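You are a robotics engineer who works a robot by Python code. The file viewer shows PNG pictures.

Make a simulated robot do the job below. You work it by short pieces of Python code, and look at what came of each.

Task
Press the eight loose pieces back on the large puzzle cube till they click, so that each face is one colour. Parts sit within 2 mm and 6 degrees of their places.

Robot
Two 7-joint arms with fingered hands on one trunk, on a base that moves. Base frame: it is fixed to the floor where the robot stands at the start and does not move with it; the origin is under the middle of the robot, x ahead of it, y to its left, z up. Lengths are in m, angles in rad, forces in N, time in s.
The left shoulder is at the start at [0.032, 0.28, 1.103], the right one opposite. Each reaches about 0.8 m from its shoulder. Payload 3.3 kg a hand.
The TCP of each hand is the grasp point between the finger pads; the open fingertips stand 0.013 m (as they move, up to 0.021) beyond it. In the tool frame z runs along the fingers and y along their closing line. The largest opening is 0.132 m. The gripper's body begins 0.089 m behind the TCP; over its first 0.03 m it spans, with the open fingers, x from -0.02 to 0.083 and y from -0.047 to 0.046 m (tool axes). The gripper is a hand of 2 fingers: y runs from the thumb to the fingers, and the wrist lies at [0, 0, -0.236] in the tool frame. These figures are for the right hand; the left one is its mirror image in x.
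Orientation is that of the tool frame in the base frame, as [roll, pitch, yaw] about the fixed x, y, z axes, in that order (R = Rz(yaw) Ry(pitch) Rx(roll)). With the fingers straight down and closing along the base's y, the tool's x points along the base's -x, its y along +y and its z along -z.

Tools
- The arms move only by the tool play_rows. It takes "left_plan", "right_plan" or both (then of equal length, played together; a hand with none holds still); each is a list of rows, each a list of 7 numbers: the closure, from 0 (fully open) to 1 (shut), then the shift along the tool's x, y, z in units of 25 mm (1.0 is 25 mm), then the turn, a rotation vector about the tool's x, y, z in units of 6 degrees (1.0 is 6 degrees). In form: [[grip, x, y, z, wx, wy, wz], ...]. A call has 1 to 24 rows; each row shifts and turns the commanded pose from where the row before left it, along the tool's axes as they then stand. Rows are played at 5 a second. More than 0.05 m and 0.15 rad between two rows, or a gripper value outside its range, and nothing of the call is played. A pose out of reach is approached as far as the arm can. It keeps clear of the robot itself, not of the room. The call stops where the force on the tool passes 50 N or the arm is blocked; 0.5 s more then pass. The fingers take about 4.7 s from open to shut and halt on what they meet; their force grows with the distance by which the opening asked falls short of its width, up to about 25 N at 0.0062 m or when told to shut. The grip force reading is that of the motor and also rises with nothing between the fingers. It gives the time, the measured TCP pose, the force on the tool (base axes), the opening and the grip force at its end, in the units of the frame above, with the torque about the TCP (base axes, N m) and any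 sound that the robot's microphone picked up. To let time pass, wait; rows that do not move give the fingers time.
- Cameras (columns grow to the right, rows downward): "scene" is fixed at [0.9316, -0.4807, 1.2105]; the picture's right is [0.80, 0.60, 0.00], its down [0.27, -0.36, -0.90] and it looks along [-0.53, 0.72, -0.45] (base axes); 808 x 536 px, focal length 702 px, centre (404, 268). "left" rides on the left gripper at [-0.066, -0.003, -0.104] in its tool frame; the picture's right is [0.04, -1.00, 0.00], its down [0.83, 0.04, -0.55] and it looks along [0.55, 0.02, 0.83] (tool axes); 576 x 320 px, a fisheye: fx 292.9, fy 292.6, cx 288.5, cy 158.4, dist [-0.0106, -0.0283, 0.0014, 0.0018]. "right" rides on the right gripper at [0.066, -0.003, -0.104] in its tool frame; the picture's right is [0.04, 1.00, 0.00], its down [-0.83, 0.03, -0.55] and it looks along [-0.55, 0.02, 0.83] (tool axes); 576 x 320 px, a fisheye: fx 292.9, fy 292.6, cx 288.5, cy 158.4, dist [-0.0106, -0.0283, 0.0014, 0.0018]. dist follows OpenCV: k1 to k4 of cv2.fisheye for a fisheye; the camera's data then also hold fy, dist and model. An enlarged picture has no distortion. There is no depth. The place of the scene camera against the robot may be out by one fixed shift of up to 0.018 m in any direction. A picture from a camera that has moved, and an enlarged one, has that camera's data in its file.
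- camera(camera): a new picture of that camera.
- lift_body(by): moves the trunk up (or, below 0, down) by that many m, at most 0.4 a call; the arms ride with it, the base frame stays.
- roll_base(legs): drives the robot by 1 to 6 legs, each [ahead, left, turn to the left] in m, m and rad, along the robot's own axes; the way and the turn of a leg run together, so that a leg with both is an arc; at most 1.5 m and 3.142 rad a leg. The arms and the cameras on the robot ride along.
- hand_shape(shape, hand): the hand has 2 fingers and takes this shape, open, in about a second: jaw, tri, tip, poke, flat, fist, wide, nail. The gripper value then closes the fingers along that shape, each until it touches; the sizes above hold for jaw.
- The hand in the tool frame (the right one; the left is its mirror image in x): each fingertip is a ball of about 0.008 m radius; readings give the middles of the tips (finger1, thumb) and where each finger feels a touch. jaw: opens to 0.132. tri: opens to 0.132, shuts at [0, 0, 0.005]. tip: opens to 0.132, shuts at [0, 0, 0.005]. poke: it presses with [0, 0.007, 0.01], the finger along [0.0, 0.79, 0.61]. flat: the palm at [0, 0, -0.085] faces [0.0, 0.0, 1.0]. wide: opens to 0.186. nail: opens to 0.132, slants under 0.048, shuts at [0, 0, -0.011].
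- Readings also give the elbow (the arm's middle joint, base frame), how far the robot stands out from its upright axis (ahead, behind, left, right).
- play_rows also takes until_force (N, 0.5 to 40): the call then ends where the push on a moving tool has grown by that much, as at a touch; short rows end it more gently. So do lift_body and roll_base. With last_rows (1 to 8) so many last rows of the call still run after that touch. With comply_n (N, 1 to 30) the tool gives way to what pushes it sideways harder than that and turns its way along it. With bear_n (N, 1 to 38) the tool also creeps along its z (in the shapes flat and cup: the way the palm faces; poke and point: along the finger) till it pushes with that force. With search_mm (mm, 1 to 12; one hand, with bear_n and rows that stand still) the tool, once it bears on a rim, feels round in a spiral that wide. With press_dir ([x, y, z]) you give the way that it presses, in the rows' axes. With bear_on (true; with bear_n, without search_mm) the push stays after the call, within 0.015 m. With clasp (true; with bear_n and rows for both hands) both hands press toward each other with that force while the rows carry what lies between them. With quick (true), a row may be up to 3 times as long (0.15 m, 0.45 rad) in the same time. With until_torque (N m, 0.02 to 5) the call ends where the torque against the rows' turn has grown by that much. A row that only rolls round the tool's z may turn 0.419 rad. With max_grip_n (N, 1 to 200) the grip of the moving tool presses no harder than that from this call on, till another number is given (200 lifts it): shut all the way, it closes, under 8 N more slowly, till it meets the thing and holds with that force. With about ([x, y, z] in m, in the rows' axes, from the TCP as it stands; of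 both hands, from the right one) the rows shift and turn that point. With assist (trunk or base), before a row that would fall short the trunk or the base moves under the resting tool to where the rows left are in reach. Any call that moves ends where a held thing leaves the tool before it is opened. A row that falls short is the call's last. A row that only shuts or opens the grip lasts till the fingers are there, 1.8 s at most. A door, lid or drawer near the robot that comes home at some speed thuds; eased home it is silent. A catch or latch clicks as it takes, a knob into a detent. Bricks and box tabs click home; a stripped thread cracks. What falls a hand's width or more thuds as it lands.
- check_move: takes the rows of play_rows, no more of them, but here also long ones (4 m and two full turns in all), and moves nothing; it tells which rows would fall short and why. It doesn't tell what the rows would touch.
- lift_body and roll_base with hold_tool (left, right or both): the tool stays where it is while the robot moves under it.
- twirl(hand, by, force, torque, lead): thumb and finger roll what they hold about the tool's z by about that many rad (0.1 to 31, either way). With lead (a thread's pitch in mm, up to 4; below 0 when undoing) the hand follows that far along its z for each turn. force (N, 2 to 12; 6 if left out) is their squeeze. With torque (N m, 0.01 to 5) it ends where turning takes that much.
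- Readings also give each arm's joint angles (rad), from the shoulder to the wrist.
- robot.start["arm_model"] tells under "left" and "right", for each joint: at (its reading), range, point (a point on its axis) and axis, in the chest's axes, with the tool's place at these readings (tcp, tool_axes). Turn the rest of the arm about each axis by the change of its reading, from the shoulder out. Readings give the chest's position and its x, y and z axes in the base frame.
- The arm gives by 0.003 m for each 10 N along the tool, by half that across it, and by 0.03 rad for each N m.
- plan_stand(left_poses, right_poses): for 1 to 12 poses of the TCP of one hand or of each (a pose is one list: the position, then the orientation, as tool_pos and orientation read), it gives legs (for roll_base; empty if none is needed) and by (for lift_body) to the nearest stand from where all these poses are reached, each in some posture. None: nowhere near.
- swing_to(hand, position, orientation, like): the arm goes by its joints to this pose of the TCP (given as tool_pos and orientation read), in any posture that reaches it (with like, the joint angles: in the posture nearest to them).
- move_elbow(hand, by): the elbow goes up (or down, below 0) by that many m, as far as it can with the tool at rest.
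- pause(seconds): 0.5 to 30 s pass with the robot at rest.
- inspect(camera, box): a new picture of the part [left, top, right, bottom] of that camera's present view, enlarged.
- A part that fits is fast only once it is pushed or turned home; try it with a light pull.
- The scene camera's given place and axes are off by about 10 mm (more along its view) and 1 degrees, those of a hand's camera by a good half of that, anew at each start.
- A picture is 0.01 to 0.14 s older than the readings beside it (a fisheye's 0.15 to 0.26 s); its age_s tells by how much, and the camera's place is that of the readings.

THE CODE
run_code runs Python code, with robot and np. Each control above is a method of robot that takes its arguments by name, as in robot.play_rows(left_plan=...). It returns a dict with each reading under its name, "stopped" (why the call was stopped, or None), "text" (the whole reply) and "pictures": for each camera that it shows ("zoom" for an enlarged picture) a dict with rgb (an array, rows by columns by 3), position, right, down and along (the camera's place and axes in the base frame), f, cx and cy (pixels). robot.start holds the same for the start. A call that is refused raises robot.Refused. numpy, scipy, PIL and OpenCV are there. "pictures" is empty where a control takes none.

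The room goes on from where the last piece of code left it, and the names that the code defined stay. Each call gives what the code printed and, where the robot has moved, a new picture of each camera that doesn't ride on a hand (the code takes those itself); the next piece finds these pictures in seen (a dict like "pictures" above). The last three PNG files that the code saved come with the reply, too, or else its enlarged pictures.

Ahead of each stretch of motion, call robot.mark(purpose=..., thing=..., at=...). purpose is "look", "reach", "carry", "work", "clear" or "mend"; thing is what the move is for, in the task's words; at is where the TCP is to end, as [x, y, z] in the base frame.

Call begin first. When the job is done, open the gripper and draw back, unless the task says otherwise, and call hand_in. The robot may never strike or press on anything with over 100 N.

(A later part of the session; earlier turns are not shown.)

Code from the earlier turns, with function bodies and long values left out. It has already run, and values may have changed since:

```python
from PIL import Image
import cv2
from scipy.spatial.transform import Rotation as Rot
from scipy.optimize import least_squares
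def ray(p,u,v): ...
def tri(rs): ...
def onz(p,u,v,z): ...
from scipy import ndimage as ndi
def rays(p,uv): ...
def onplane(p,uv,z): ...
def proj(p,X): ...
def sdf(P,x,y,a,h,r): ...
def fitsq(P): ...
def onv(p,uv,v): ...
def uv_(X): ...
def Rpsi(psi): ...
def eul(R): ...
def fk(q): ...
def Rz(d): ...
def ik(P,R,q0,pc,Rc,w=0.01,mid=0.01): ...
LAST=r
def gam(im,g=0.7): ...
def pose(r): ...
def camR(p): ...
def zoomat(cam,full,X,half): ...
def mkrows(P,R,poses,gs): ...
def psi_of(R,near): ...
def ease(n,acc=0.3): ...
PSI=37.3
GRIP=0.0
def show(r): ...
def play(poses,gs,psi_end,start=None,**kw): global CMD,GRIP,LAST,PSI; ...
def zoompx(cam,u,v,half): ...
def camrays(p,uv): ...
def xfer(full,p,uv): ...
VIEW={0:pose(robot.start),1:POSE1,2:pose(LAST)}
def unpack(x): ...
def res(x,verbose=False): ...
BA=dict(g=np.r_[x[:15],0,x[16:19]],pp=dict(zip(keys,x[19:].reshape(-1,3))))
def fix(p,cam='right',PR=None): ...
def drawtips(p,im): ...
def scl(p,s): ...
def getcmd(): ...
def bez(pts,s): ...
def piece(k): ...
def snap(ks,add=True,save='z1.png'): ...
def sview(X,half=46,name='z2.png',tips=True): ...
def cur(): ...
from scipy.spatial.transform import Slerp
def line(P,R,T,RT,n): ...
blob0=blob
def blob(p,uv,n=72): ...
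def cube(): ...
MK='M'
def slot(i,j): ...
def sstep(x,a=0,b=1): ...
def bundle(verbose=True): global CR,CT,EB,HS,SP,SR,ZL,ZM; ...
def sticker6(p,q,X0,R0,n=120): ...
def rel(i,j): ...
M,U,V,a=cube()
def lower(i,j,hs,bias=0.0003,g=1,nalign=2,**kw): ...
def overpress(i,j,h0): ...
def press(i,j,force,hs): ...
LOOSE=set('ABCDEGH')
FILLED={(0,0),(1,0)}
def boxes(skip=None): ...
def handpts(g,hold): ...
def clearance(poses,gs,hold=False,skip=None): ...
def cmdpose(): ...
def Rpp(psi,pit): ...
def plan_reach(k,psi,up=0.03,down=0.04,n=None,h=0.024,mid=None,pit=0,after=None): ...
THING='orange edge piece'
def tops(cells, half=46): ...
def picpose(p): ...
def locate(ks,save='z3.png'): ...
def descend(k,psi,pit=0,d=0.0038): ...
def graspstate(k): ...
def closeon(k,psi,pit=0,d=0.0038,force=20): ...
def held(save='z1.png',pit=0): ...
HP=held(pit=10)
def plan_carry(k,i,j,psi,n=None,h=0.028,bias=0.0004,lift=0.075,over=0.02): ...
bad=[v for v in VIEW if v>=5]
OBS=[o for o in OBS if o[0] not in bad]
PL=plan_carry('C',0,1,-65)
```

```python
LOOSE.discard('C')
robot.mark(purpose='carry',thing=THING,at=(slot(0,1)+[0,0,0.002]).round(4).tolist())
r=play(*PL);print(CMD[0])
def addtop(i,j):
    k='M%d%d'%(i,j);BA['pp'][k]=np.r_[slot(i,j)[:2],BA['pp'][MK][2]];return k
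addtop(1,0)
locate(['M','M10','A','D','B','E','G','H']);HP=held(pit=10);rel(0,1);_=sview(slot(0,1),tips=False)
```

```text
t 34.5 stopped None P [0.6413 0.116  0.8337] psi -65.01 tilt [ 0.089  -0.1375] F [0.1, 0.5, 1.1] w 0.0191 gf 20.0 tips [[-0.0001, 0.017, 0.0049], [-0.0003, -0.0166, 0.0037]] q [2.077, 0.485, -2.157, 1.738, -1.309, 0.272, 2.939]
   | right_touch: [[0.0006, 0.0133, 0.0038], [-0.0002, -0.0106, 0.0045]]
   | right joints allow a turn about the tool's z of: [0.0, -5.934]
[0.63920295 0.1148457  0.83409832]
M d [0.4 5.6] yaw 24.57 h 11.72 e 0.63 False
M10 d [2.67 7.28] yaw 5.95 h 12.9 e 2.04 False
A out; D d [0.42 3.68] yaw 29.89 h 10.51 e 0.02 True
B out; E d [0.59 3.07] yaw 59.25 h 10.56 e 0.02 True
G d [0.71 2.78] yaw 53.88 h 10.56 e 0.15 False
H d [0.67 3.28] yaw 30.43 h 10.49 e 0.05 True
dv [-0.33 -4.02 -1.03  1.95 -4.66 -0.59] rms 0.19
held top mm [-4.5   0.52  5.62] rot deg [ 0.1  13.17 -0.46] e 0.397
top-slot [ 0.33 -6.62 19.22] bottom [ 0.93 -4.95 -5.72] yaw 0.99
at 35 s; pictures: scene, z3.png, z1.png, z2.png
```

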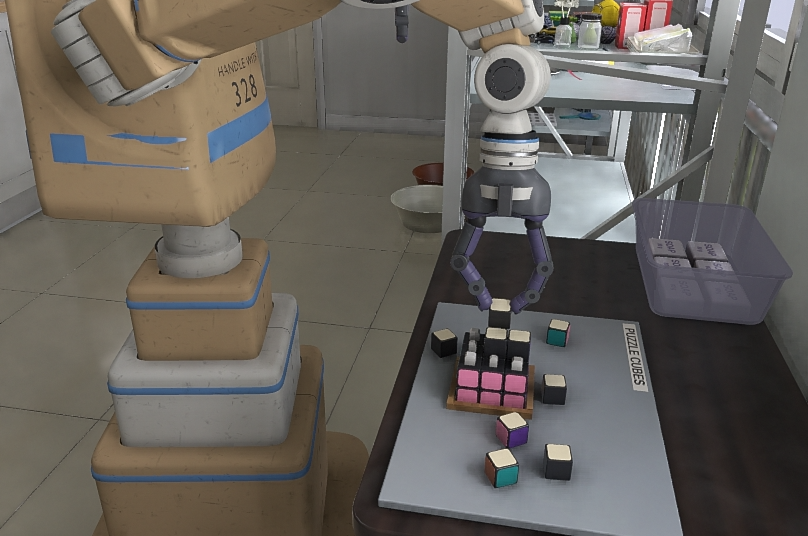

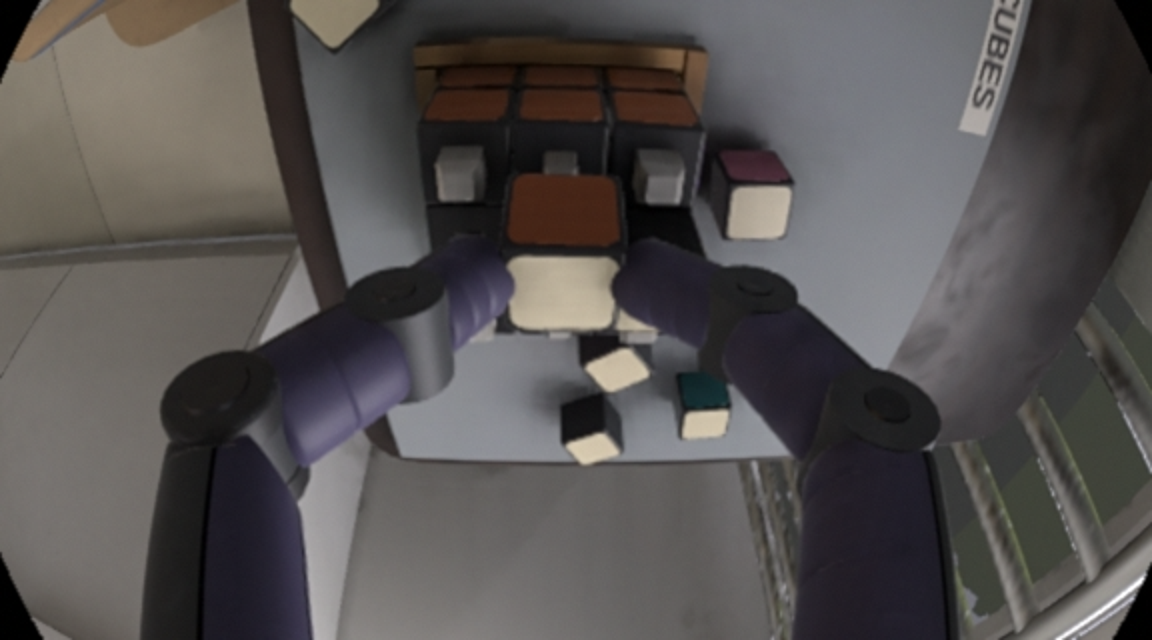

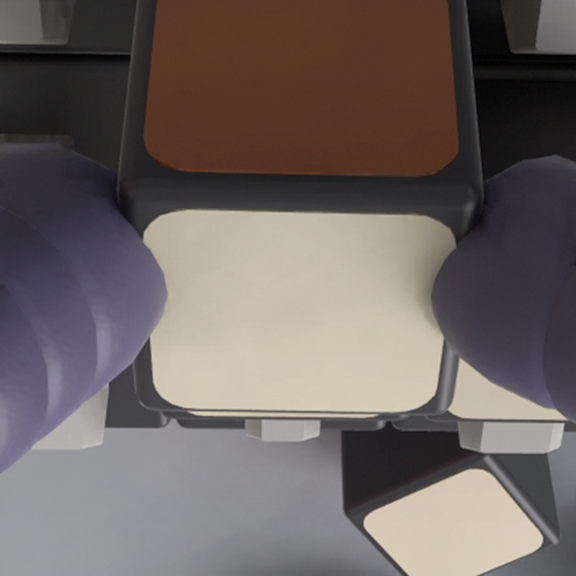

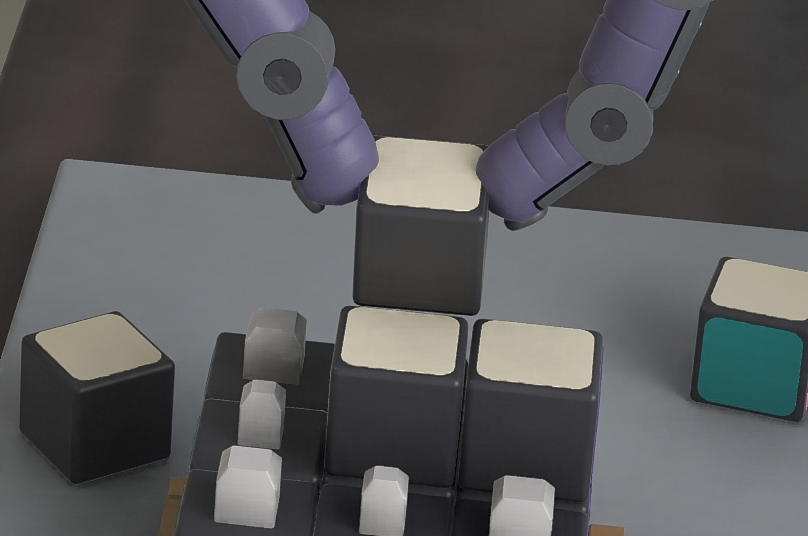

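```python
def fitpiece(obs,c0,R0,fs=0.03):
    # obs: (fixed picture, contour, face) ; piece frame: origin top centre, z down; face 'top' or '+x'
    def f(t):
        Rr=Rot.from_rotvec(t[3:]).as_matrix()@R0;c=c0+t[:3];out=[]
        for q,C,face in obs:
            D=rays(q,C);o=q['position']
            if face=='top':cc,B=c,Rr
            else:cc,B=c+Rr@[0.0125,0,0.0125],Rr[:,[1,2,0]]
            L=((cc-o)@B[:,2])/(D@B[:,2]);X=o+D*L[:,None]
            out.append((sdf((X-cc)@B,0,0,0,HS,0.305*HS)-0.25*L/q['f'])*1e3)
        return np.concatenate(out)
    s=least_squares(f,np.zeros(6),x_scale=[1e-3]*3+[.02]*3,loss='soft_l1',f_scale=0.1)
    s=least_squares(f,s.x,x_scale=[1e-3]*3+[.02]*3,loss='cauchy',f_scale=fs)
    return c0+s.x[:3],Rot.from_rotvec(s.x[3:]).as_matrix()@R0,np.median(np.abs(s.fun))
def convexonly(C,tol=1.0):
    hull=cv2.convexHull(C.astype(np.float32))
    d=np.array([cv2.pointPolygonTest(hull,(float(c[0]),float(c[1])),True) for c in C]);bad=d>tol
    bad=bad|np.roll(bad,1)|np.roll(bad,-1);return C[~bad]
p=zoompx('right',282,125,52);q=fix(p,PR=(np.zeros(3),np.eye(3)))
C1=convexonly(blob(p,(288,400),n=160));C2=blob0(p,(288,170),tol=18,n=100)
for ob in ([(q,C1,'top')],[(q,C2,'+x')],[(q,C1,'top'),(q,C2,'+x')]):
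    c,Rr,e=fitpiece(ob,np.array([-0.002,0,0.002]),Rot.from_euler('y',10,degrees=True).as_matrix());print((c*1e3).round(2),np.degrees(Rot.from_matrix(Rr).as_rotvec()).round(2),e)
    HP=(c,Rr);top,Rp=rel(0,1)
im=gam(p['rgb'],0.8).copy()
for c in np.vstack([C1,C2]): cv2.circle(im,(int(round(c[0])),int(round(c[1]))),1,(0,255,0),-1)
Image.fromarray(im).save('z1.png')
ps=sview(slot(0,1),tips=False);qs=fix(ps,'scene');Cs=convexonly(blob(ps,(424,175),n=120))
print('scene top centre px',(Cs.max(0)+Cs.min(0))/2,'pred',proj(qs,top))
```

```text
[-2.43  0.68  2.14] [ 1.19 15.06  0.65] 0.012862973278236772
top-slot [ 0.38 -4.01 22.32] bottom [ 0.56 -1.52 -2.56] yaw -0.21
[-2.36  0.66  2.19] [ 0.58 18.32  0.15] 0.016334103191913158
top-slot [ 0.36 -3.95 22.25] bottom [ 0.77 -0.05 -2.44] yaw 0.44
[-1.72  0.65  0.97] [ 0.97 15.74  0.59] 0.05765179720735835
top-slot [ 0.32 -3.12 23.35] bottom [ 0.59 -0.34 -1.49] yaw -0.11
scene top centre px [423.39907569 173.62936931] pred [[418.23587033 175.17032561]]
at 35 s; pictures: z1.png, z2.png
```

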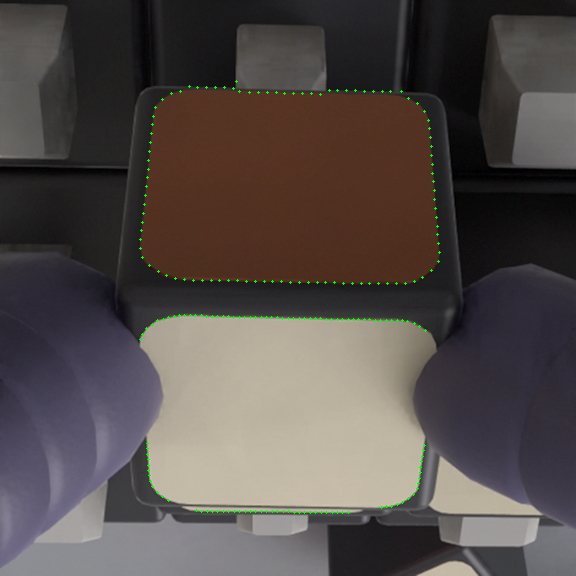

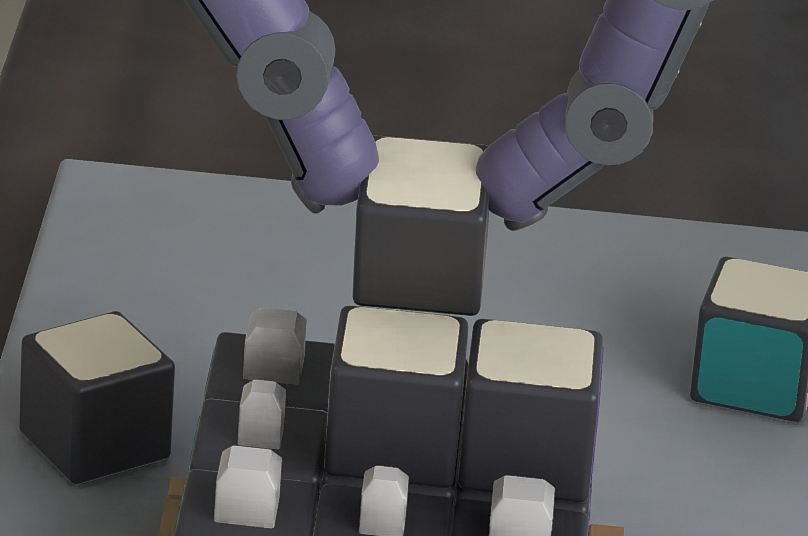

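```python
def outline(n=80):
    h=HS;r=0.305*HS;pts=[];nr=[]
    for k in range(4):
        Q=Rz(90*k)[:2,:2]
        for s in np.linspace(-(h-r),h-r,n//4-5):pts.append(Q@[h,s]);nr.append(Q@[1,0])
        for a in np.linspace(0,np.pi/2,7)[1:-1]:
            d=np.array([np.cos(a),np.sin(a)]);pts.append(Q@((h-r)+r*d));nr.append(Q@d)
    return np.c_[pts,np.zeros(len(pts))],np.c_[nr,np.zeros(len(pts))]
def edges(q,cc,B,rng=0.0009):
    O,N=outline();X=cc+O@B.T;N=N@B.T
    im=ndi.gaussian_filter(q['rgb'].astype(float),(0.8,0.8,0));H,W=im.shape[:2]
    ins=proj(q,cc+0.6*O@B.T);ins=ins[(ins[:,0]>0)&(ins[:,0]<W-1)&(ins[:,1]>0)&(ins[:,1]<H-1)].round().astype(int)
    if len(ins)<10:return np.zeros((0,2))
    cols=im[ins[:,1],ins[:,0]];col=np.median(cols[cols.sum(1)>=np.percentile(cols.sum(1),60)],0);out=[]
    for x,nn in zip(X,N):
        a,b=proj(q,[x-nn*(rng+0.0004),x+nn*rng]);L=np.linalg.norm(b-a);m=max(int(L*8),16)
        Pp=a+(b-a)*np.linspace(0,1,m)[:,None]
        if Pp.min()<1 or Pp[:,0].max()>W-2 or Pp[:,1].max()>H-2:continue
        pr=np.stack([ndi.map_coordinates(im[...,c],[Pp[:,1],Pp[:,0]],order=1) for c in range(3)],1)
        c0=pr[0]
        if np.linalg.norm(c0/c0.sum()-col/col.sum())>0.05 or c0.sum()<0.55*col.sum():continue
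        sig=pr@(col-0.6*col.min());sig=sig/sig[0]
        gr=-ndi.gaussian_filter1d(np.gradient(sig),4)
        pk=[i for i in range(2,m-2) if gr[i]>=gr[i-1] and gr[i]>gr[i+1] and gr[i]>0.5*gr.max()]
        if not pk or sig.min()>0.8:continue
        out.append(Pp[pk[0]])
    return np.array(out).reshape(-1,2)
def refine(views,c,Rr,its=3):
    for it in range(its):
        ob=[]
        for q,face in views:
            cc,B=(c,Rr) if face=='top' else (c+Rr@[0.0125,0,0.0125],Rr[:,[1,2,0]])
            ob.append((q,edges(q,cc,B,0.0015 if it==0 else 0.0007),face))
        c,Rr,e=fitpiece(ob,c,Rr)
    return c,Rr,e,ob
c0=np.array([-0.0023,0.00066,0.002]);R0_=Rot.from_euler('y',17.5,degrees=True).as_matrix()
for vw in ([(q,'top')],[(q,'+x')],[(q,'top'),(q,'+x')]):
    c,Rr,e,ob=refine(vw,c0,R0_);print((c*1e3).round(2),np.degrees(Rot.from_matrix(Rr).as_rotvec()).round(2),e,[len(o[1]) for o in ob])
    HP=(c,Rr);top,Rp=rel(0,1)
im=gam(p['rgb'],0.8).copy()
for c_ in np.vstack([o[1] for o in ob]): cv2.circle(im,(int(round(c_[0])),int(round(c_[1]))),1,(0,255,0),-1)
Image.fromarray(im).save('z1.png')
cs,Rs,e,ob=refine([(qs,'top')],top+0.0008*U,Rp);M,U,V,a=cube();B=np.array([U,V,[0,0,1]])
print('scene',(B@(cs-slot(0,1))*1e3).round(2),B@Rs[:,2],e,proj(qs,[cs,top]))
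tops([(0,0),(1,0)])
```

```text
[-1.98  0.65  1.85] [ 0.67 17.11  0.39] 0.008453572114045113 [69]
top-slot [ 0.35 -3.52 22.53] bottom [ 0.74 -0.15 -2.24] yaw 0.16
[-2.27  0.61  1.77] [ 0.62 17.48  0.39] 0.014648446496433619 [76]
top-slot [ 0.3  -3.79 22.65] bottom [ 0.71 -0.26 -2.1 ] yaw 0.17
[-2.11  0.64  2.05] [ 0.57 16.99  0.24] 0.029139112669131436 [70, 79]
top-slot [ 0.33 -3.68 22.35] bottom [ 0.76 -0.36 -2.43] yaw 0.32
numpy/_core/fromnumeric.py:3860: RuntimeWarning: Mean of empty slice.
  return _methods._mean(a, axis=axis, dtype=dtype,
numpy/_core/_methods.py:144: RuntimeWarning: invalid value encountered in scalar divide
  ret = ret.dtype.type(ret / rcount)
scene [  21.2  -686.66  392.15] [ 0.99356499  0.02616011 -0.11020104] nan [[-1143.54224498  7641.35112044]
 [  417.74641335   181.2223557 ]]
(0, 0) du 0.15 dv 0.39 (or dz 0.24) yaw 0.70 h 10.83 e 0.23
(1, 0) du 0.07 dv 0.39 (or dz 0.24) yaw -0.36 h 10.60 e 0.07
at 35 s; pictures: z1.png
```

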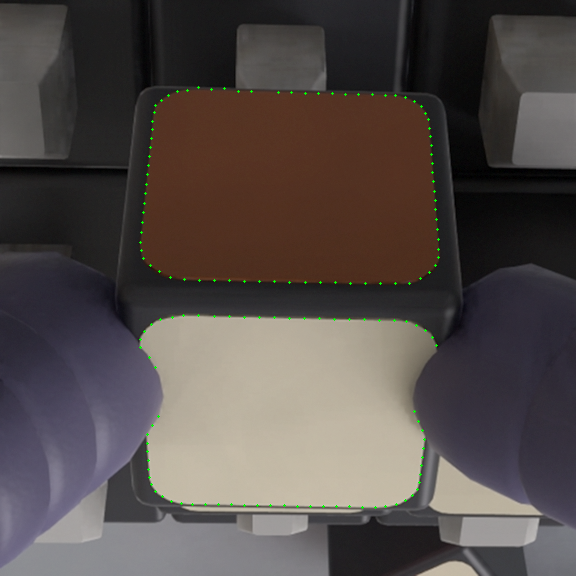

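```python
PITCH=0.02505;HF=0.0123
def landmarks():
    M,U,V,a=cube();Z=np.array([0,0,1.]);L=[]
    for k in sorted(LOOSE):L.append((k,piece(k),Rz(np.degrees(BA['pp'][k][2]))))
    for c in sorted(FILLED):L.append((c,slot(*c),Rz(a)))
    for nm,n_ in (('pu',U),('or',V),('te',-U),('pi',-V)):
        t=np.cross(Z,n_)
        for i in(-1,0,1):L.append((nm+str(i),M+n_*(PITCH+HF)+t*i*PITCH-Z*0.0372,np.array([t,Z,n_]).T))
    return L
def locate2(names=None,init=None,save='z3.png',verbose=True,use=None):
    P0,R0=pose(LAST);P,R=cur() if init is None else init
    full=robot.camera(camera='right')['pictures']['right'];ff=fix(full,PR=(P,R));items=[]
    for nm,c,B in landmarks():
        if names is not None and nm not in names:continue
        d=ff['position']-c;dist=np.linalg.norm(d)
        if d@B[:,2]/dist<0.25:continue
        u,w=proj(ff,c)[0];rad=0.015/dist*293
        if not(0<u<576 and 0<w<320):continue
        items.append((nm,c,B,zoompx('right',u,w,max(32,rad*1.5))))
    x=np.r_[P-P0,Rot.from_matrix(R@R0.T).as_rotvec()]
    def resid(x,o_):
        R2=Rot.from_rotvec(x[3:]).as_matrix()@R0;o=P0+x[:3]+R2@CT;nm,c,B,d,f=o_
        D=d@(R2@CR).T;L=((c-o)@B[:,2])/(D@B[:,2])
        return (sdf((o+D*L[:,None]-c)@B,0,0,0,HS,0.305*HS)-0.25*L/f)*1e3
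    for it,(rng,sc_) in enumerate([(0.0016,0.4),(0.0009,0.15),(0.0007,0.08)]):
        PR=(P0+x[:3],Rot.from_rotvec(x[3:]).as_matrix()@R0);ob=[]
        for nm,c,B,p in items:
            C=edges(fix(p,PR=PR),c,B,rng)
            if len(C)>=(20 if it==0 else 30):ob.append((nm,c,B,camrays(p,C),p['f']))
        def f(x):
            e=np.concatenate([resid(x,o_) for o_ in ob if use is None or o_[0] in use])/sc_
            return np.r_[np.sign(e)*np.sqrt(np.log1p(e*e))*0.4,x/([0.003]*3+[0.004]*3)]
        x=least_squares(f,x,x_scale=1e-3).x
    v=max(VIEW)+1;VIEW[v]=(P0,R0);BA['dv'][v]=x
    print('dv',(x*1e3).round(2),[(o_[0],len(o_[3]),float(np.median(np.abs(resid(x,o_))).round(2))) for o_ in ob])
    if save:Image.fromarray(full['rgb']).resize((1152,640),Image.BICUBIC).save(save)
HP=(np.array([-0.002,0.00064,0.00185]),Rot.from_rotvec(np.radians([0.62,17.2,0.35])).as_matrix())
i0=cur()
locate2(use=['or-1','or0','or1'],save=None);top,Rp=rel(0,1);print(proj(qs,top))
locate2(init=i0,save=None);top,Rp=rel(0,1);print(proj(qs,top))
im=gam(ps['rgb'],0.8).copy()
for c_ in proj(qs,top+outline()[0]@Rp.T): cv2.circle(im,(int(round(c_[0])),int(round(c_[1]))),0,(255,0,0),-1)
for c_ in proj(qs,slot(0,0)+outline()[0]@Rz(a).T): cv2.circle(im,(int(round(c_[0])),int(round(c_[1]))),0,(255,0,0),-1)
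Image.fromarray(im[100:400,250:600]).resize((1050,900),Image.BICUBIC).save('z1.png')
```

```text
dv [-0.15 -4.25 -0.94 -0.12 -0.4  -2.82] [('A', 54, 0.05), ('D', 80, 0.34), ('E', 62, 0.14), ('G', 60, 0.19), ('H', 64, 0.24), ('or-1', 80, 0.02), ('or0', 80, 0.02), ('or1', 80, 0.02)]
top-slot [ 0.38 -3.78 22.62] bottom [ 0.68 -0.37 -2.15] yaw 0.05
[[418.04915469 180.38712279]]
dv [-0.37 -4.43 -0.96  3.51 -4.47  0.84] [('A', 54, 0.12), ('D', 80, 0.13), ('E', 80, 0.08), ('G', 80, 0.05), ('H', 80, 0.07), ('or-1', 79, 0.1), ('or0', 80, 0.05), ('or1', 80, 0.04)]
top-slot [ 0.12 -3.85 22.6 ] bottom [ 0.54 -0.39 -2.16] yaw 0.3
[[416.64403366 180.51389003]]
at 35 s; pictures: z1.png
```

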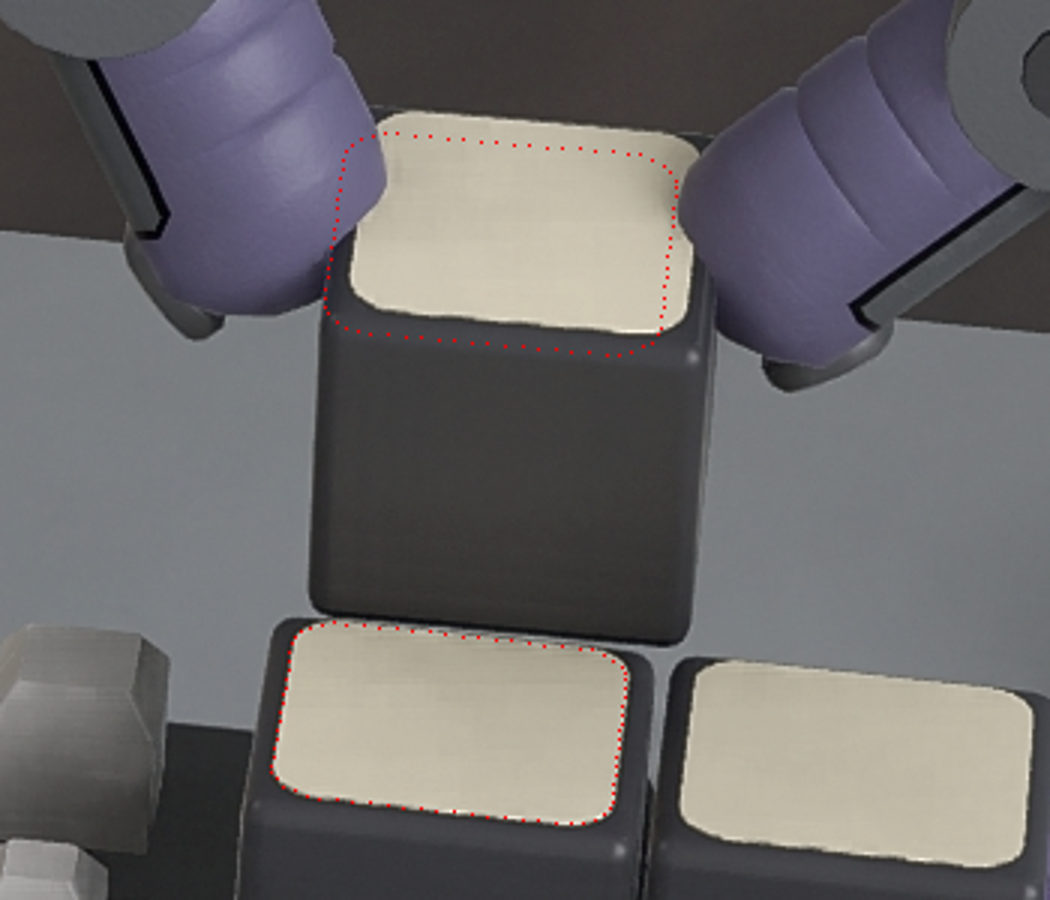

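```python
BA['dv'][max(VIEW)]=np.array([-0.0001,-0.0015,-0.0004,0,0,0]);rel(0,1)
def plan_lower(i,j,hs,bias=0.0003,nalign=2):
    P,R=cur();M,U,V,a=cube();ps=a+90*np.round((PSI-a)/90)
    RT=Rpsi(ps)@HP[1].T;T=slot(i,j)+bias*(i*U+j*V);top=P+R@HP[0]
    sl=Slerp([0,1],Rot.from_matrix([R,RT]));poses=[]
    for n,h in enumerate(hs):
        w=min(1,(n+1)/nalign);p=top+(T-top)*w;p[2]=T[2]+h*1e-3;Rw=sl(w).as_matrix();poses.append((p-Rw@HP[0],Rw))
    return poses,[1]*len(hs),ps,(P,R)
def held(save='z1.png',init=None):
    p=zoompx('right',281,140,50);q=fix(p,PR=(np.zeros(3),np.eye(3)))
    if init is None:
        C=convexonly(blob(p,proj(q,[0,0,0.0])[0],n=120));c,Rr,e=fitpiece([(q,C,'top')],np.zeros(3),np.eye(3))
    else:c,Rr=init
    c,Rr,e,ob=refine([(q,'top')],c,Rr)
    print('held top mm',(c*1e3).round(2),'rot deg',np.degrees(Rot.from_matrix(Rr).as_rotvec()).round(2),'e',round(e,3),len(ob[0][1]))
    if save:Image.fromarray(gam(p['rgb'],0.8)).save(save)
    return c,Rr
def sover(i,j,name='z2.png'):
    P,R=cur();top=P+R@HP[0];Rp=R@HP[1];ps=sview(slot(i,j),tips=False,name=None);qs=fix(ps,'scene');im=gam(ps['rgb'],0.8).copy()
    for c_ in proj(qs,top+outline()[0]@Rp.T): cv2.circle(im,(int(round(c_[0])),int(round(c_[1]))),0,(255,0,0),-1)
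    for c_ in proj(qs,top+(outline()[0]*HF/HS+[0,0,2*HF])@Rp.T): cv2.circle(im,(int(round(c_[0])),int(round(c_[1]))),0,(0,255,0),-1)
    Image.fromarray(im[70:470,200:608]).resize((1020,1000),Image.BICUBIC).save(name)
PL=plan_lower(0,1,[22,20,18,18,18],bias=0.0006,nalign=3)
c=robot.check_move(right_plan=mkrows(*PL[3],PL[0],PL[1]));print(c['text'])
if c['text'].startswith('every'):
    play(*PL,max_grip_n=12);locate('DEH',save=None);locate2();HP=held(init=HP);rel(0,1);sover(0,1)
```

```text
top-slot [ 1.59 -1.3  23.16] bottom [ 1.87  2.12 -1.61] yaw 0.2
every row is in reach
right fingertips at the last pose, as now bent (base frame): [[0.654, 0.122, 0.824], [0.622, 0.108, 0.824]]
t 35.9 stopped None P [0.6376 0.1158 0.8279] psi -65.01 tilt [ 0.1368 -0.2612] F [0.0, -0.3, -0.3] w 0.018 gf 11.9 tips [[0.0008, 0.0167, 0.0048], [0.0002, -0.0178, 0.005]] q [2.054, 0.33, -2.213, 1.669, -1.351, 0.302, 2.985]
   | right_mean force: [-0.01, -0.17, -0.42]
   | right_touch: [[0.0001, 0.0125, 0.0045], [-0.0001, -0.0122, 0.0062]]
   | right joints allow a turn about the tool's z of: [0.0, -6.109]
D d [-1.    2.32] yaw 29.89 h 10.44 e 0.02 True
E d [-0.75  2.04] yaw 59.41 h 10.37 e 1.31 False
H d [-1.12  2.49] yaw 30.47 h 10.36 e 0.97 False
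dv [ 0.22 -1.83  0.97  0.2  -0.26  0.08] rms 0.12
dv [ 0.29 -2.56  0.15  3.91 -4.44  0.9 ] [('D', 80, 0.1), ('E', 67, 0.09), ('G', 80, 0.03), ('H', 65, 0.05), ((0, 0), 34, 0.12), ('or-1', 76, 0.1), ('or0', 80, 0.03), ('or1', 80, 0.04)]
held top mm [-1.98 -0.12  2.46] rot deg [-1.83 17.9   0.24] e 0.012 75
top-slot [-2.69 -1.4  17.62] bottom [-1.43 -1.01 -7.35] yaw 0.6
at 36 s; pictures: scene, z3.png, z1.png, z2.png
```

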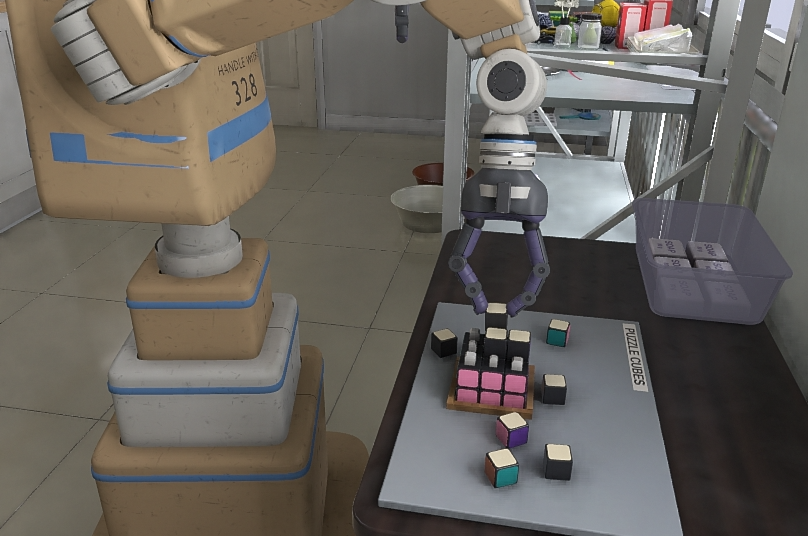

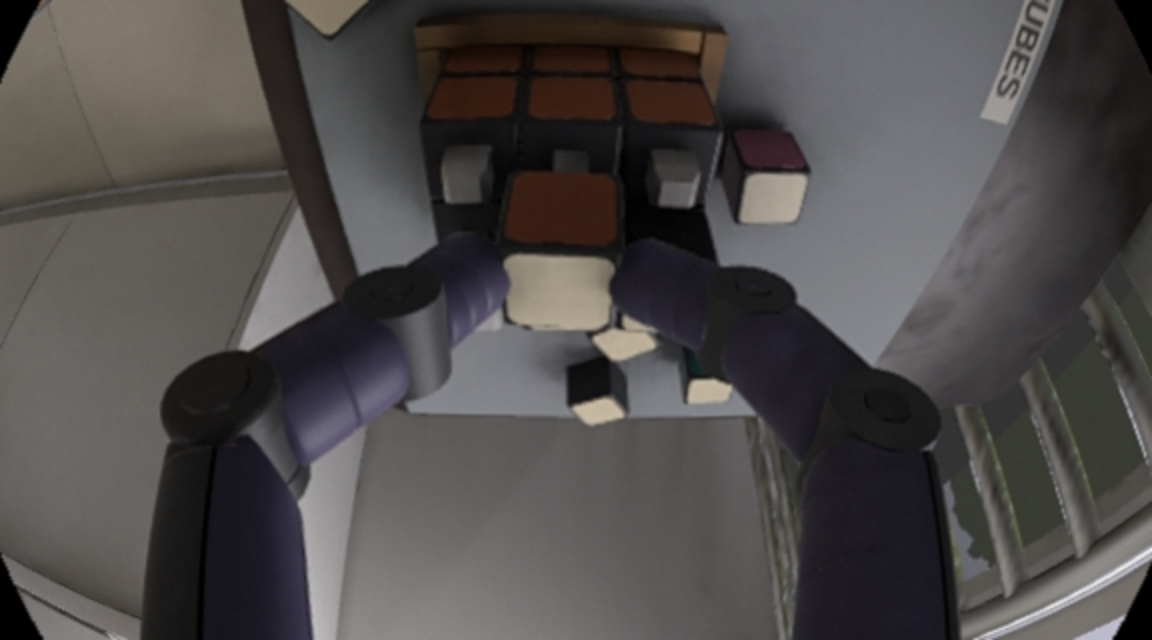

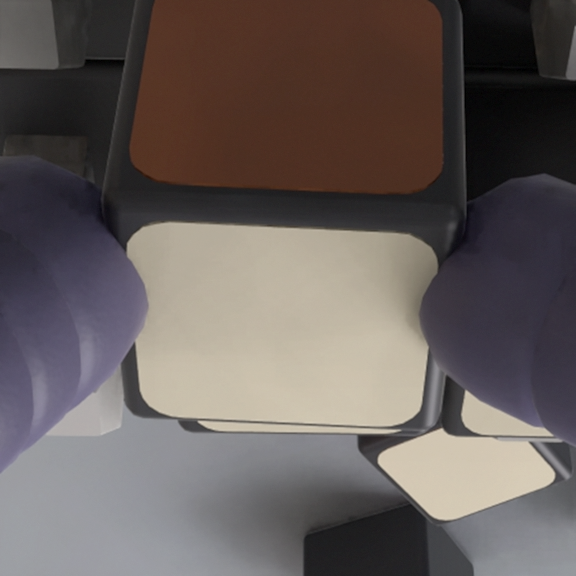

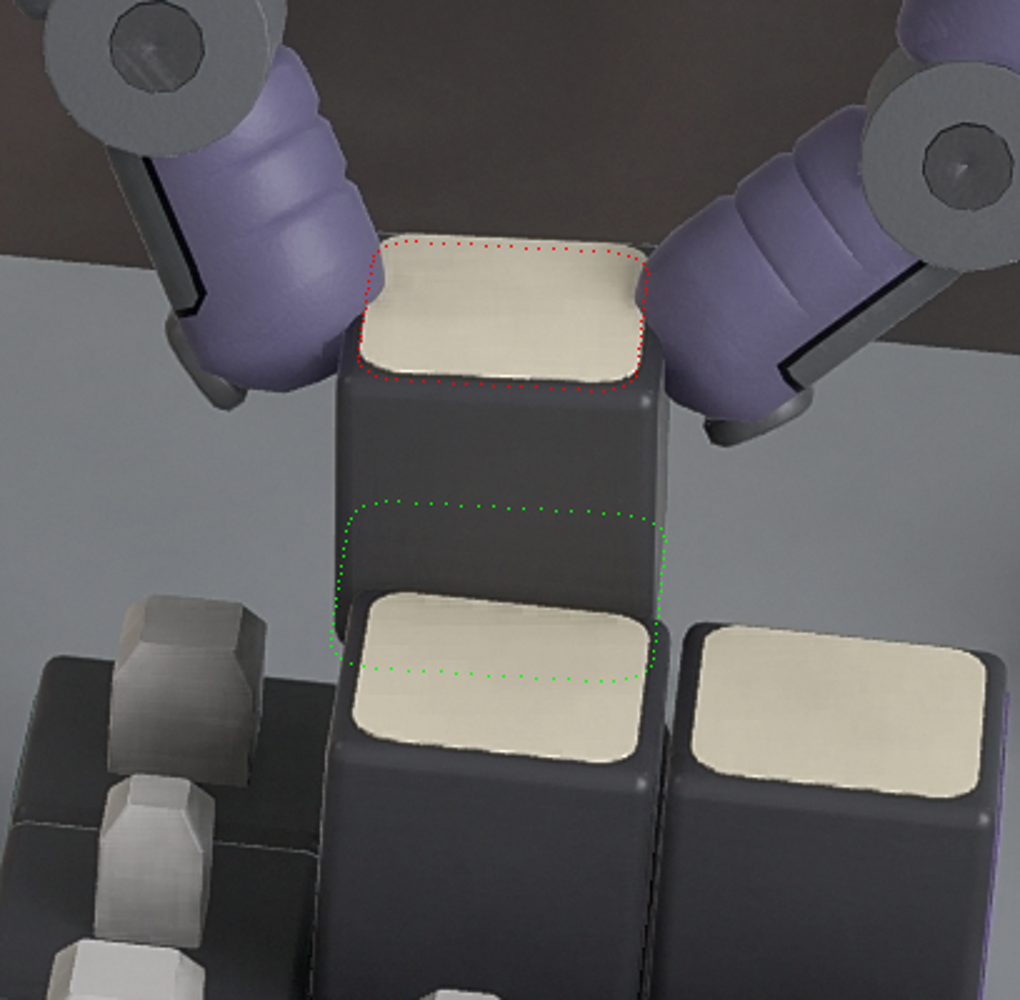

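```python
PL=plan_lower(0,1,[17,15.5,14,14,14],bias=-0.0002,nalign=3)
c=robot.check_move(right_plan=mkrows(*PL[3],PL[0],PL[1]));print(c['text'])
def carry_dv():
    d=BA['dv'][max(VIEW)];P,R=pose(LAST);return P+d[:3],Rot.from_rotvec(d[3:]).as_matrix()@R
if c['text'].startswith('every'):
    play(*PL);locate2(init=CMD);HP=held(init=HP);rel(0,1);sover(0,1)
```

```text
every row is in reach
right fingertips at the last pose, as now bent (base frame): [[0.655, 0.124, 0.819], [0.623, 0.109, 0.82]]
t 37.0 stopped None P [0.6386 0.1178 0.8249] psi -64.66 tilt [ 0.0967 -0.2967] F [0.4, 0.0, -0.8] w 0.0182 gf 11.6 tips [[0.0008, 0.0167, 0.0048], [0.0002, -0.0178, 0.005]] q [2.03, 0.286, -2.236, 1.566, -1.368, 0.365, 2.913]
   | right_mean force: [0.03, -0.27, 0.36]
   | right_touch: [[0.0006, 0.0117, 0.0049], [0.0002, -0.0116, 0.0062]]
   | right joints allow a turn about the tool's z of: [0.0, -5.934]
dv [ 0.94 -2.7  -0.02  2.57 -4.56  2.97] [('D', 80, 0.08), ('E', 52, 0.08), ('G', 80, 0.04), ('H', 71, 0.06), ((0, 0), 37, 0.06), ('or-1', 77, 0.07), ('or0', 80, 0.03), ('or1', 80, 0.05)]
held top mm [-1.97 -0.16  2.5 ] rot deg [-2.27 17.2   0.14] e 0.013 75
top-slot [-0.58 -0.44 14.47] bottom [ -0.4   -0.8  -10.53] yaw 0.29
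at 37 s; pictures: scene, z3.png, z1.png, z2.png
```

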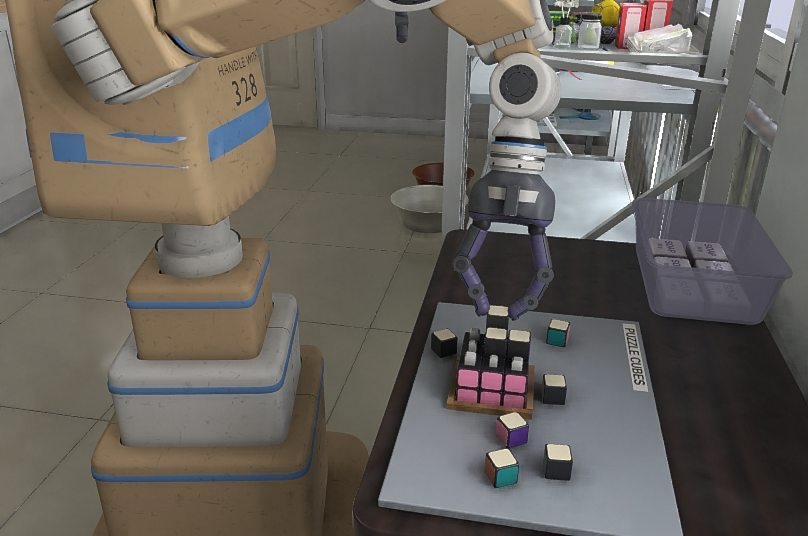

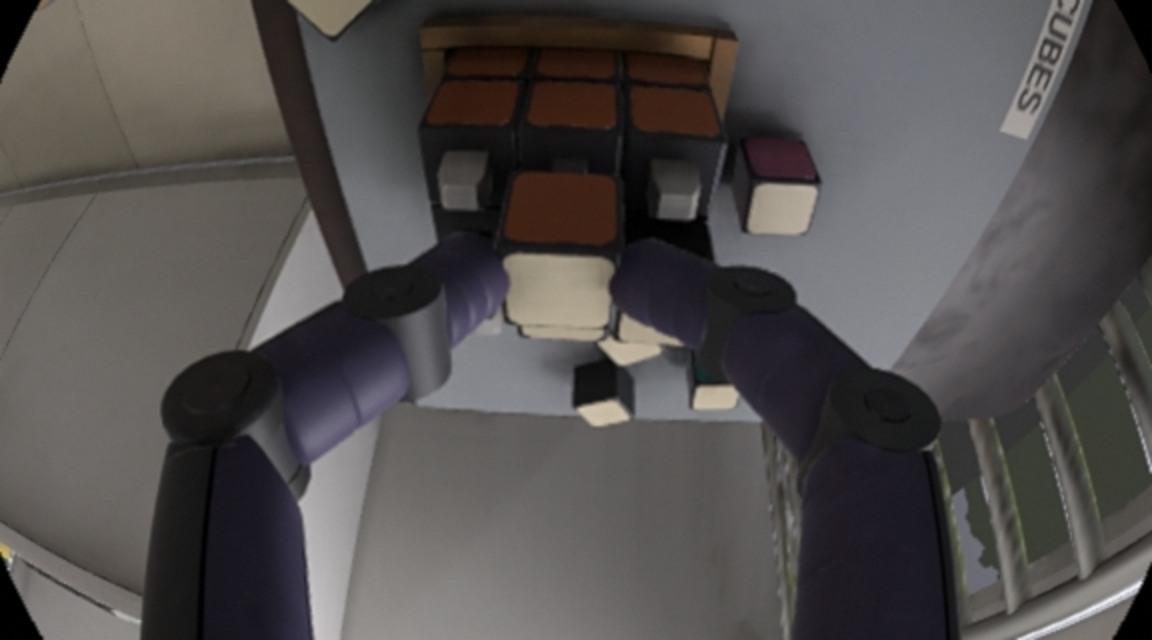

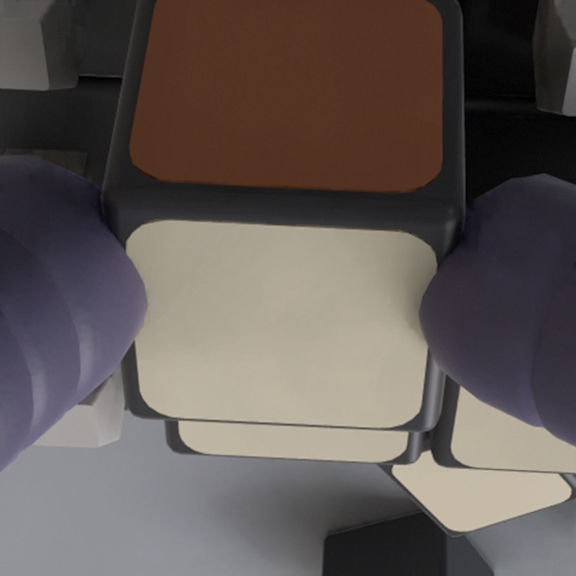

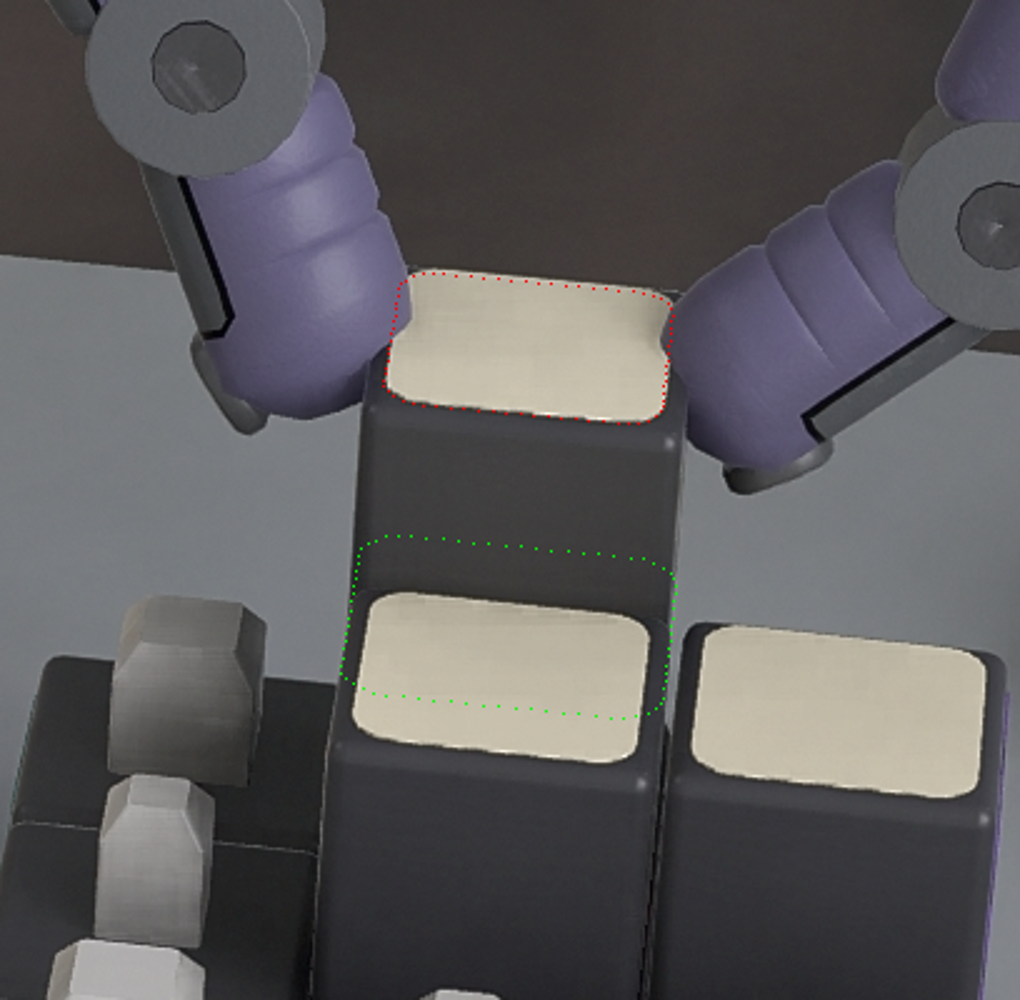

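```python
def pushdown(i,j,hs,bias=0.0,**kw):
    P,R=cur();M,U,V,a=cube();top=P+R@HP[0];T=slot(i,j)+bias*(i*U+j*V);poses=[]
    for h in hs:
        p=T+[0,0,h*1e-3];poses.append((P+p-top,R))
    return play(poses,[1]*len(hs),PSI,start=(P,R),**kw)
robot.mark(purpose='work',thing=THING,at=(slot(0,1)+[0,0,0.002]).round(4).tolist())
r=pushdown(0,1,[12.5,10,7,4,2,0.5,-1,-2.5,-4,-5.5,-7],until_force=14)
locate2(init=carry_dv());HP=held();rel(0,1);sover(0,1)
```

```text
t 40.0 stopped stopped in row 11 (right hand): the force on the tool changed by as much as was asked; the commanded pose now lies on the row's line, as far along as the tool got P [0.639  0.1183 0.8099] psi -64.72 tilt [ 0.1009 -0.2969] F [2.3, -0.2, 3.3] w 0.0185 gf 11.9 tips [[0.0003, 0.0182, 0.0046], [-0.0001, -0.0171, 0.0047]] q [1.99, 0.284, -2.236, 1.555, -1.353, 0.332, 2.923]
   | right_touch: [[-0.0004, 0.0121, 0.0041], [-0.0002, -0.0126, 0.0039]]
   | right joints allow a turn about the tool's z of: [0.0, -5.934]
   | heard: snap
   | stopped in row 11 (right hand): the force on the tool changed by as much as was asked; the commanded pose now lies on the row's line, as far along as the tool got
dv [ 0.52 -3.03 -0.52  3.58 -4.18  4.31] [('A', 69, 0.45), ('D', 80, 0.25), ('G', 80, 0.07), ('H', 80, 0.05), ((0, 0), 80, 0.05), ((1, 0), 65, 0.1), ('or-1', 80, 0.1), ('or0', 80, 0.06), ('or1', 80, 0.06)]
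held top mm [-2.3   0.21  1.79] rot deg [-1.91 17.97  0.15] e 0.013 80
top-slot [-0.12 -0.37 -0.28] bottom [ -0.    -0.42 -25.28] yaw 0.31
at 40 s; pictures: scene, z3.png, z1.png, z2.png
```

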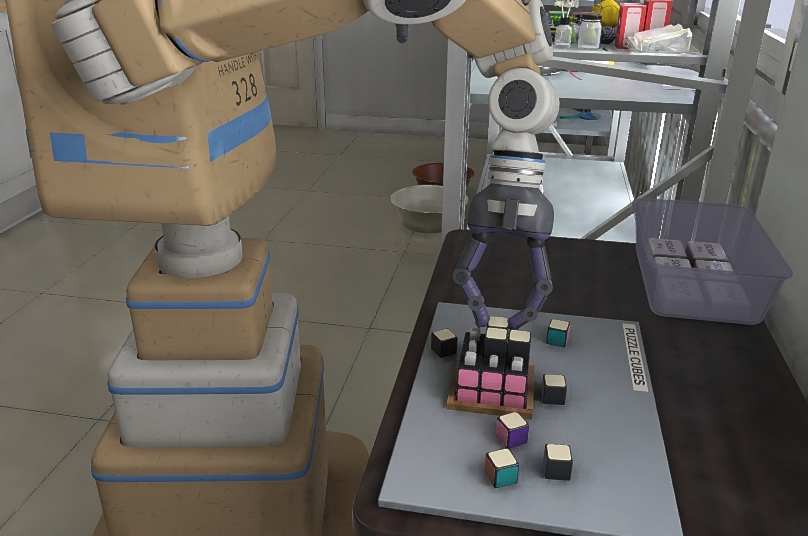

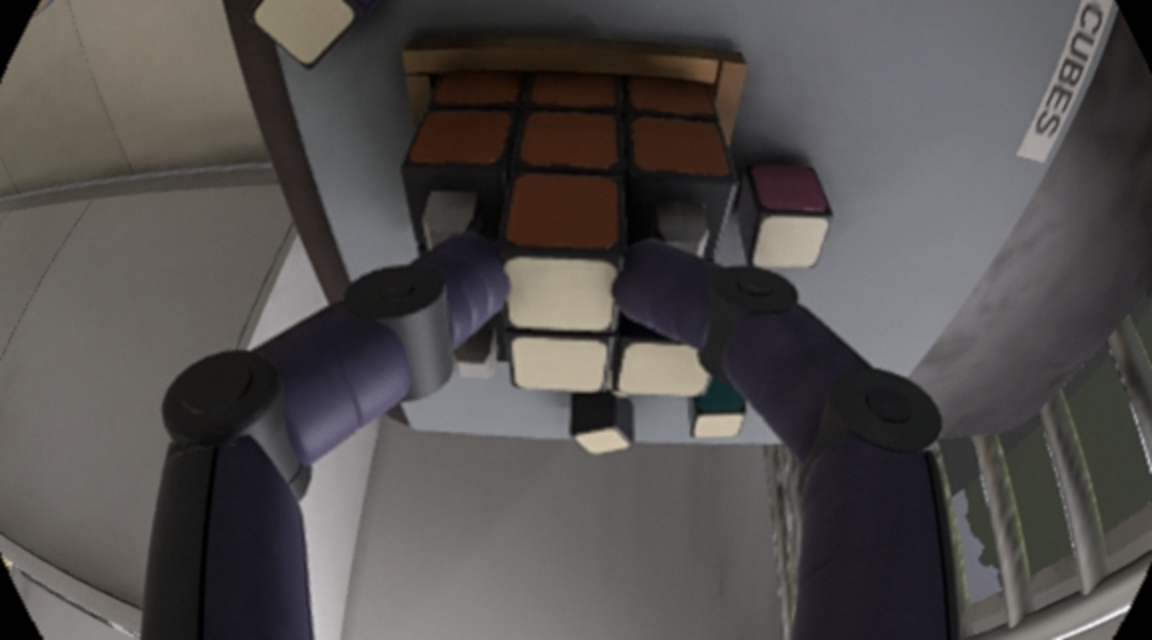

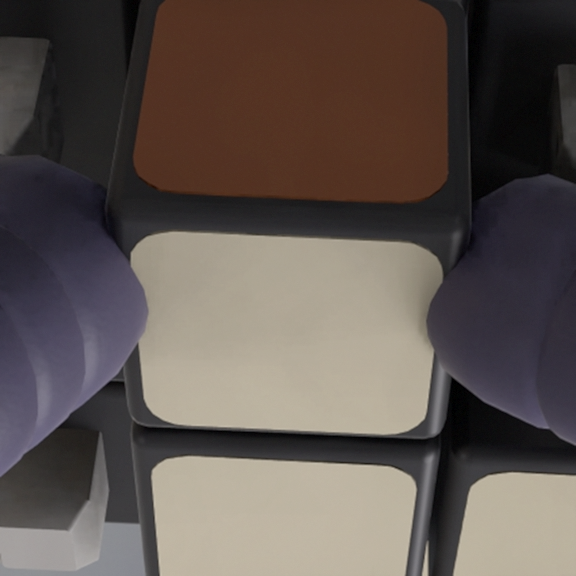

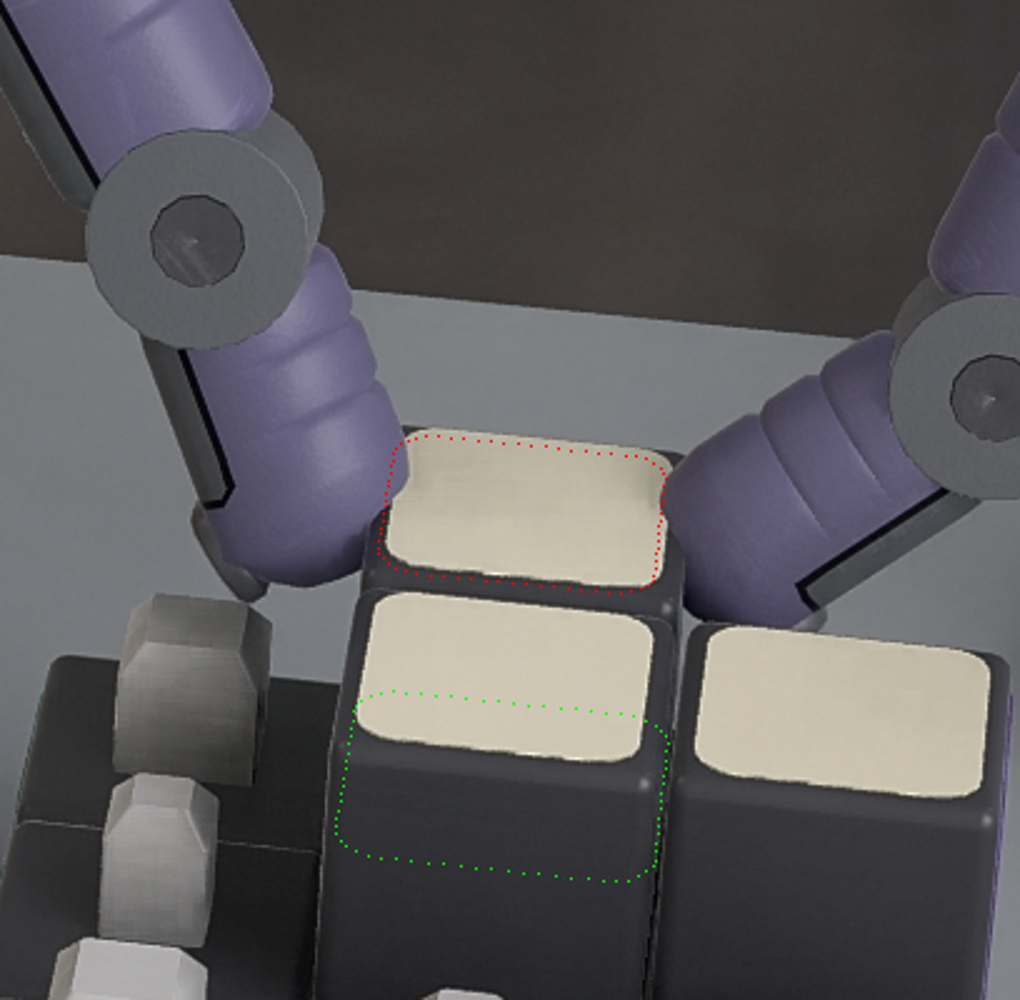

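```python
FILLED.add((0,1))
def plan_reach(k,psi,up=0.03,down=0.04,n=None,h=0.022,mid=None,pit=0,release=False,y0=1):
    P,R=getcmd()[0],pose(LAST)[1];RT=Rpp(psi,pit);T=piece(k)+[0,0,h-0.004]-RT@[0,0,0.004]
    if n is None:n=int(max(13,abs(psi-PSI)/6.3+2+y0))
    s=ease(n);m=(P+T)/2;m[2]=P[2]+up if mid is None else mid
    pts=bez([P,P+[0,0,up*0.7],P+[0,0,up],m,T+[0,0,down],T],s)
    ys=np.r_[np.zeros(y0),ease(n-1-y0,0.2),1];p0=psi_of(R,PSI);t0=Rot.from_matrix(Rpsi(p0).T@R).as_rotvec();t1=np.radians([0,-pit,0])
    poses=[(p,Rpsi(p0+(psi-p0)*y)@Rot.from_rotvec(t0+(t1-t0)*y).as_matrix()) for p,y in zip(pts,ys)];poses.append(poses[-1])
    if release: poses=[(P,R)]+poses;gs=np.r_[0.76,0.76,0.76,[0.72]*(len(poses)-3)]
    else: gs=np.maximum(0.72,GRIP-np.arange(len(poses))*0.04)
    print(clearance(poses,gs))
    ex=[(T-[0,0,d],poses[-1][1]) for d in(0.022,)];print('at grasp',clearance(ex,[0.74],skip=k))
    allp=poses+ex
    if len(allp)>24:allp=poses[::-1][::2][::-1]+ex
    rows=mkrows(P,R,poses,gs)
    print(robot.check_move(right_plan=mkrows(P,R,allp,[0.72]*len(allp)))['text'].split('\n')[0],'maxrot',np.linalg.norm(np.array(rows)[:,4:],axis=1).max().round(2),'n',len(poses))
    return poses,gs,psi,(P,R)
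PL=plan_reach('H',-59.6,up=0.035,down=0.06,release=True,y0=3,n=14)
```

```text
[(-3, ('peg', 1, 1)), (1, ('peg', 1, 1)), (4, (0, 1)), (9, (1, 0)), (12, (1, 0)), (16, (0, 0)), (23, (0, 0)), (33, ('peg', 0, -1)), (42, ('peg', 1, -1)), (54, ('peg', 1, -1)), (46, 'H'), (35, 'H'), (24, 'H'), (16, 'H'), (13, 'H'), (13, 'H')]
at grasp [(4, 'G')]
every row is in reach maxrot 0.38 n 16
at 40 s; pictures: scene
```

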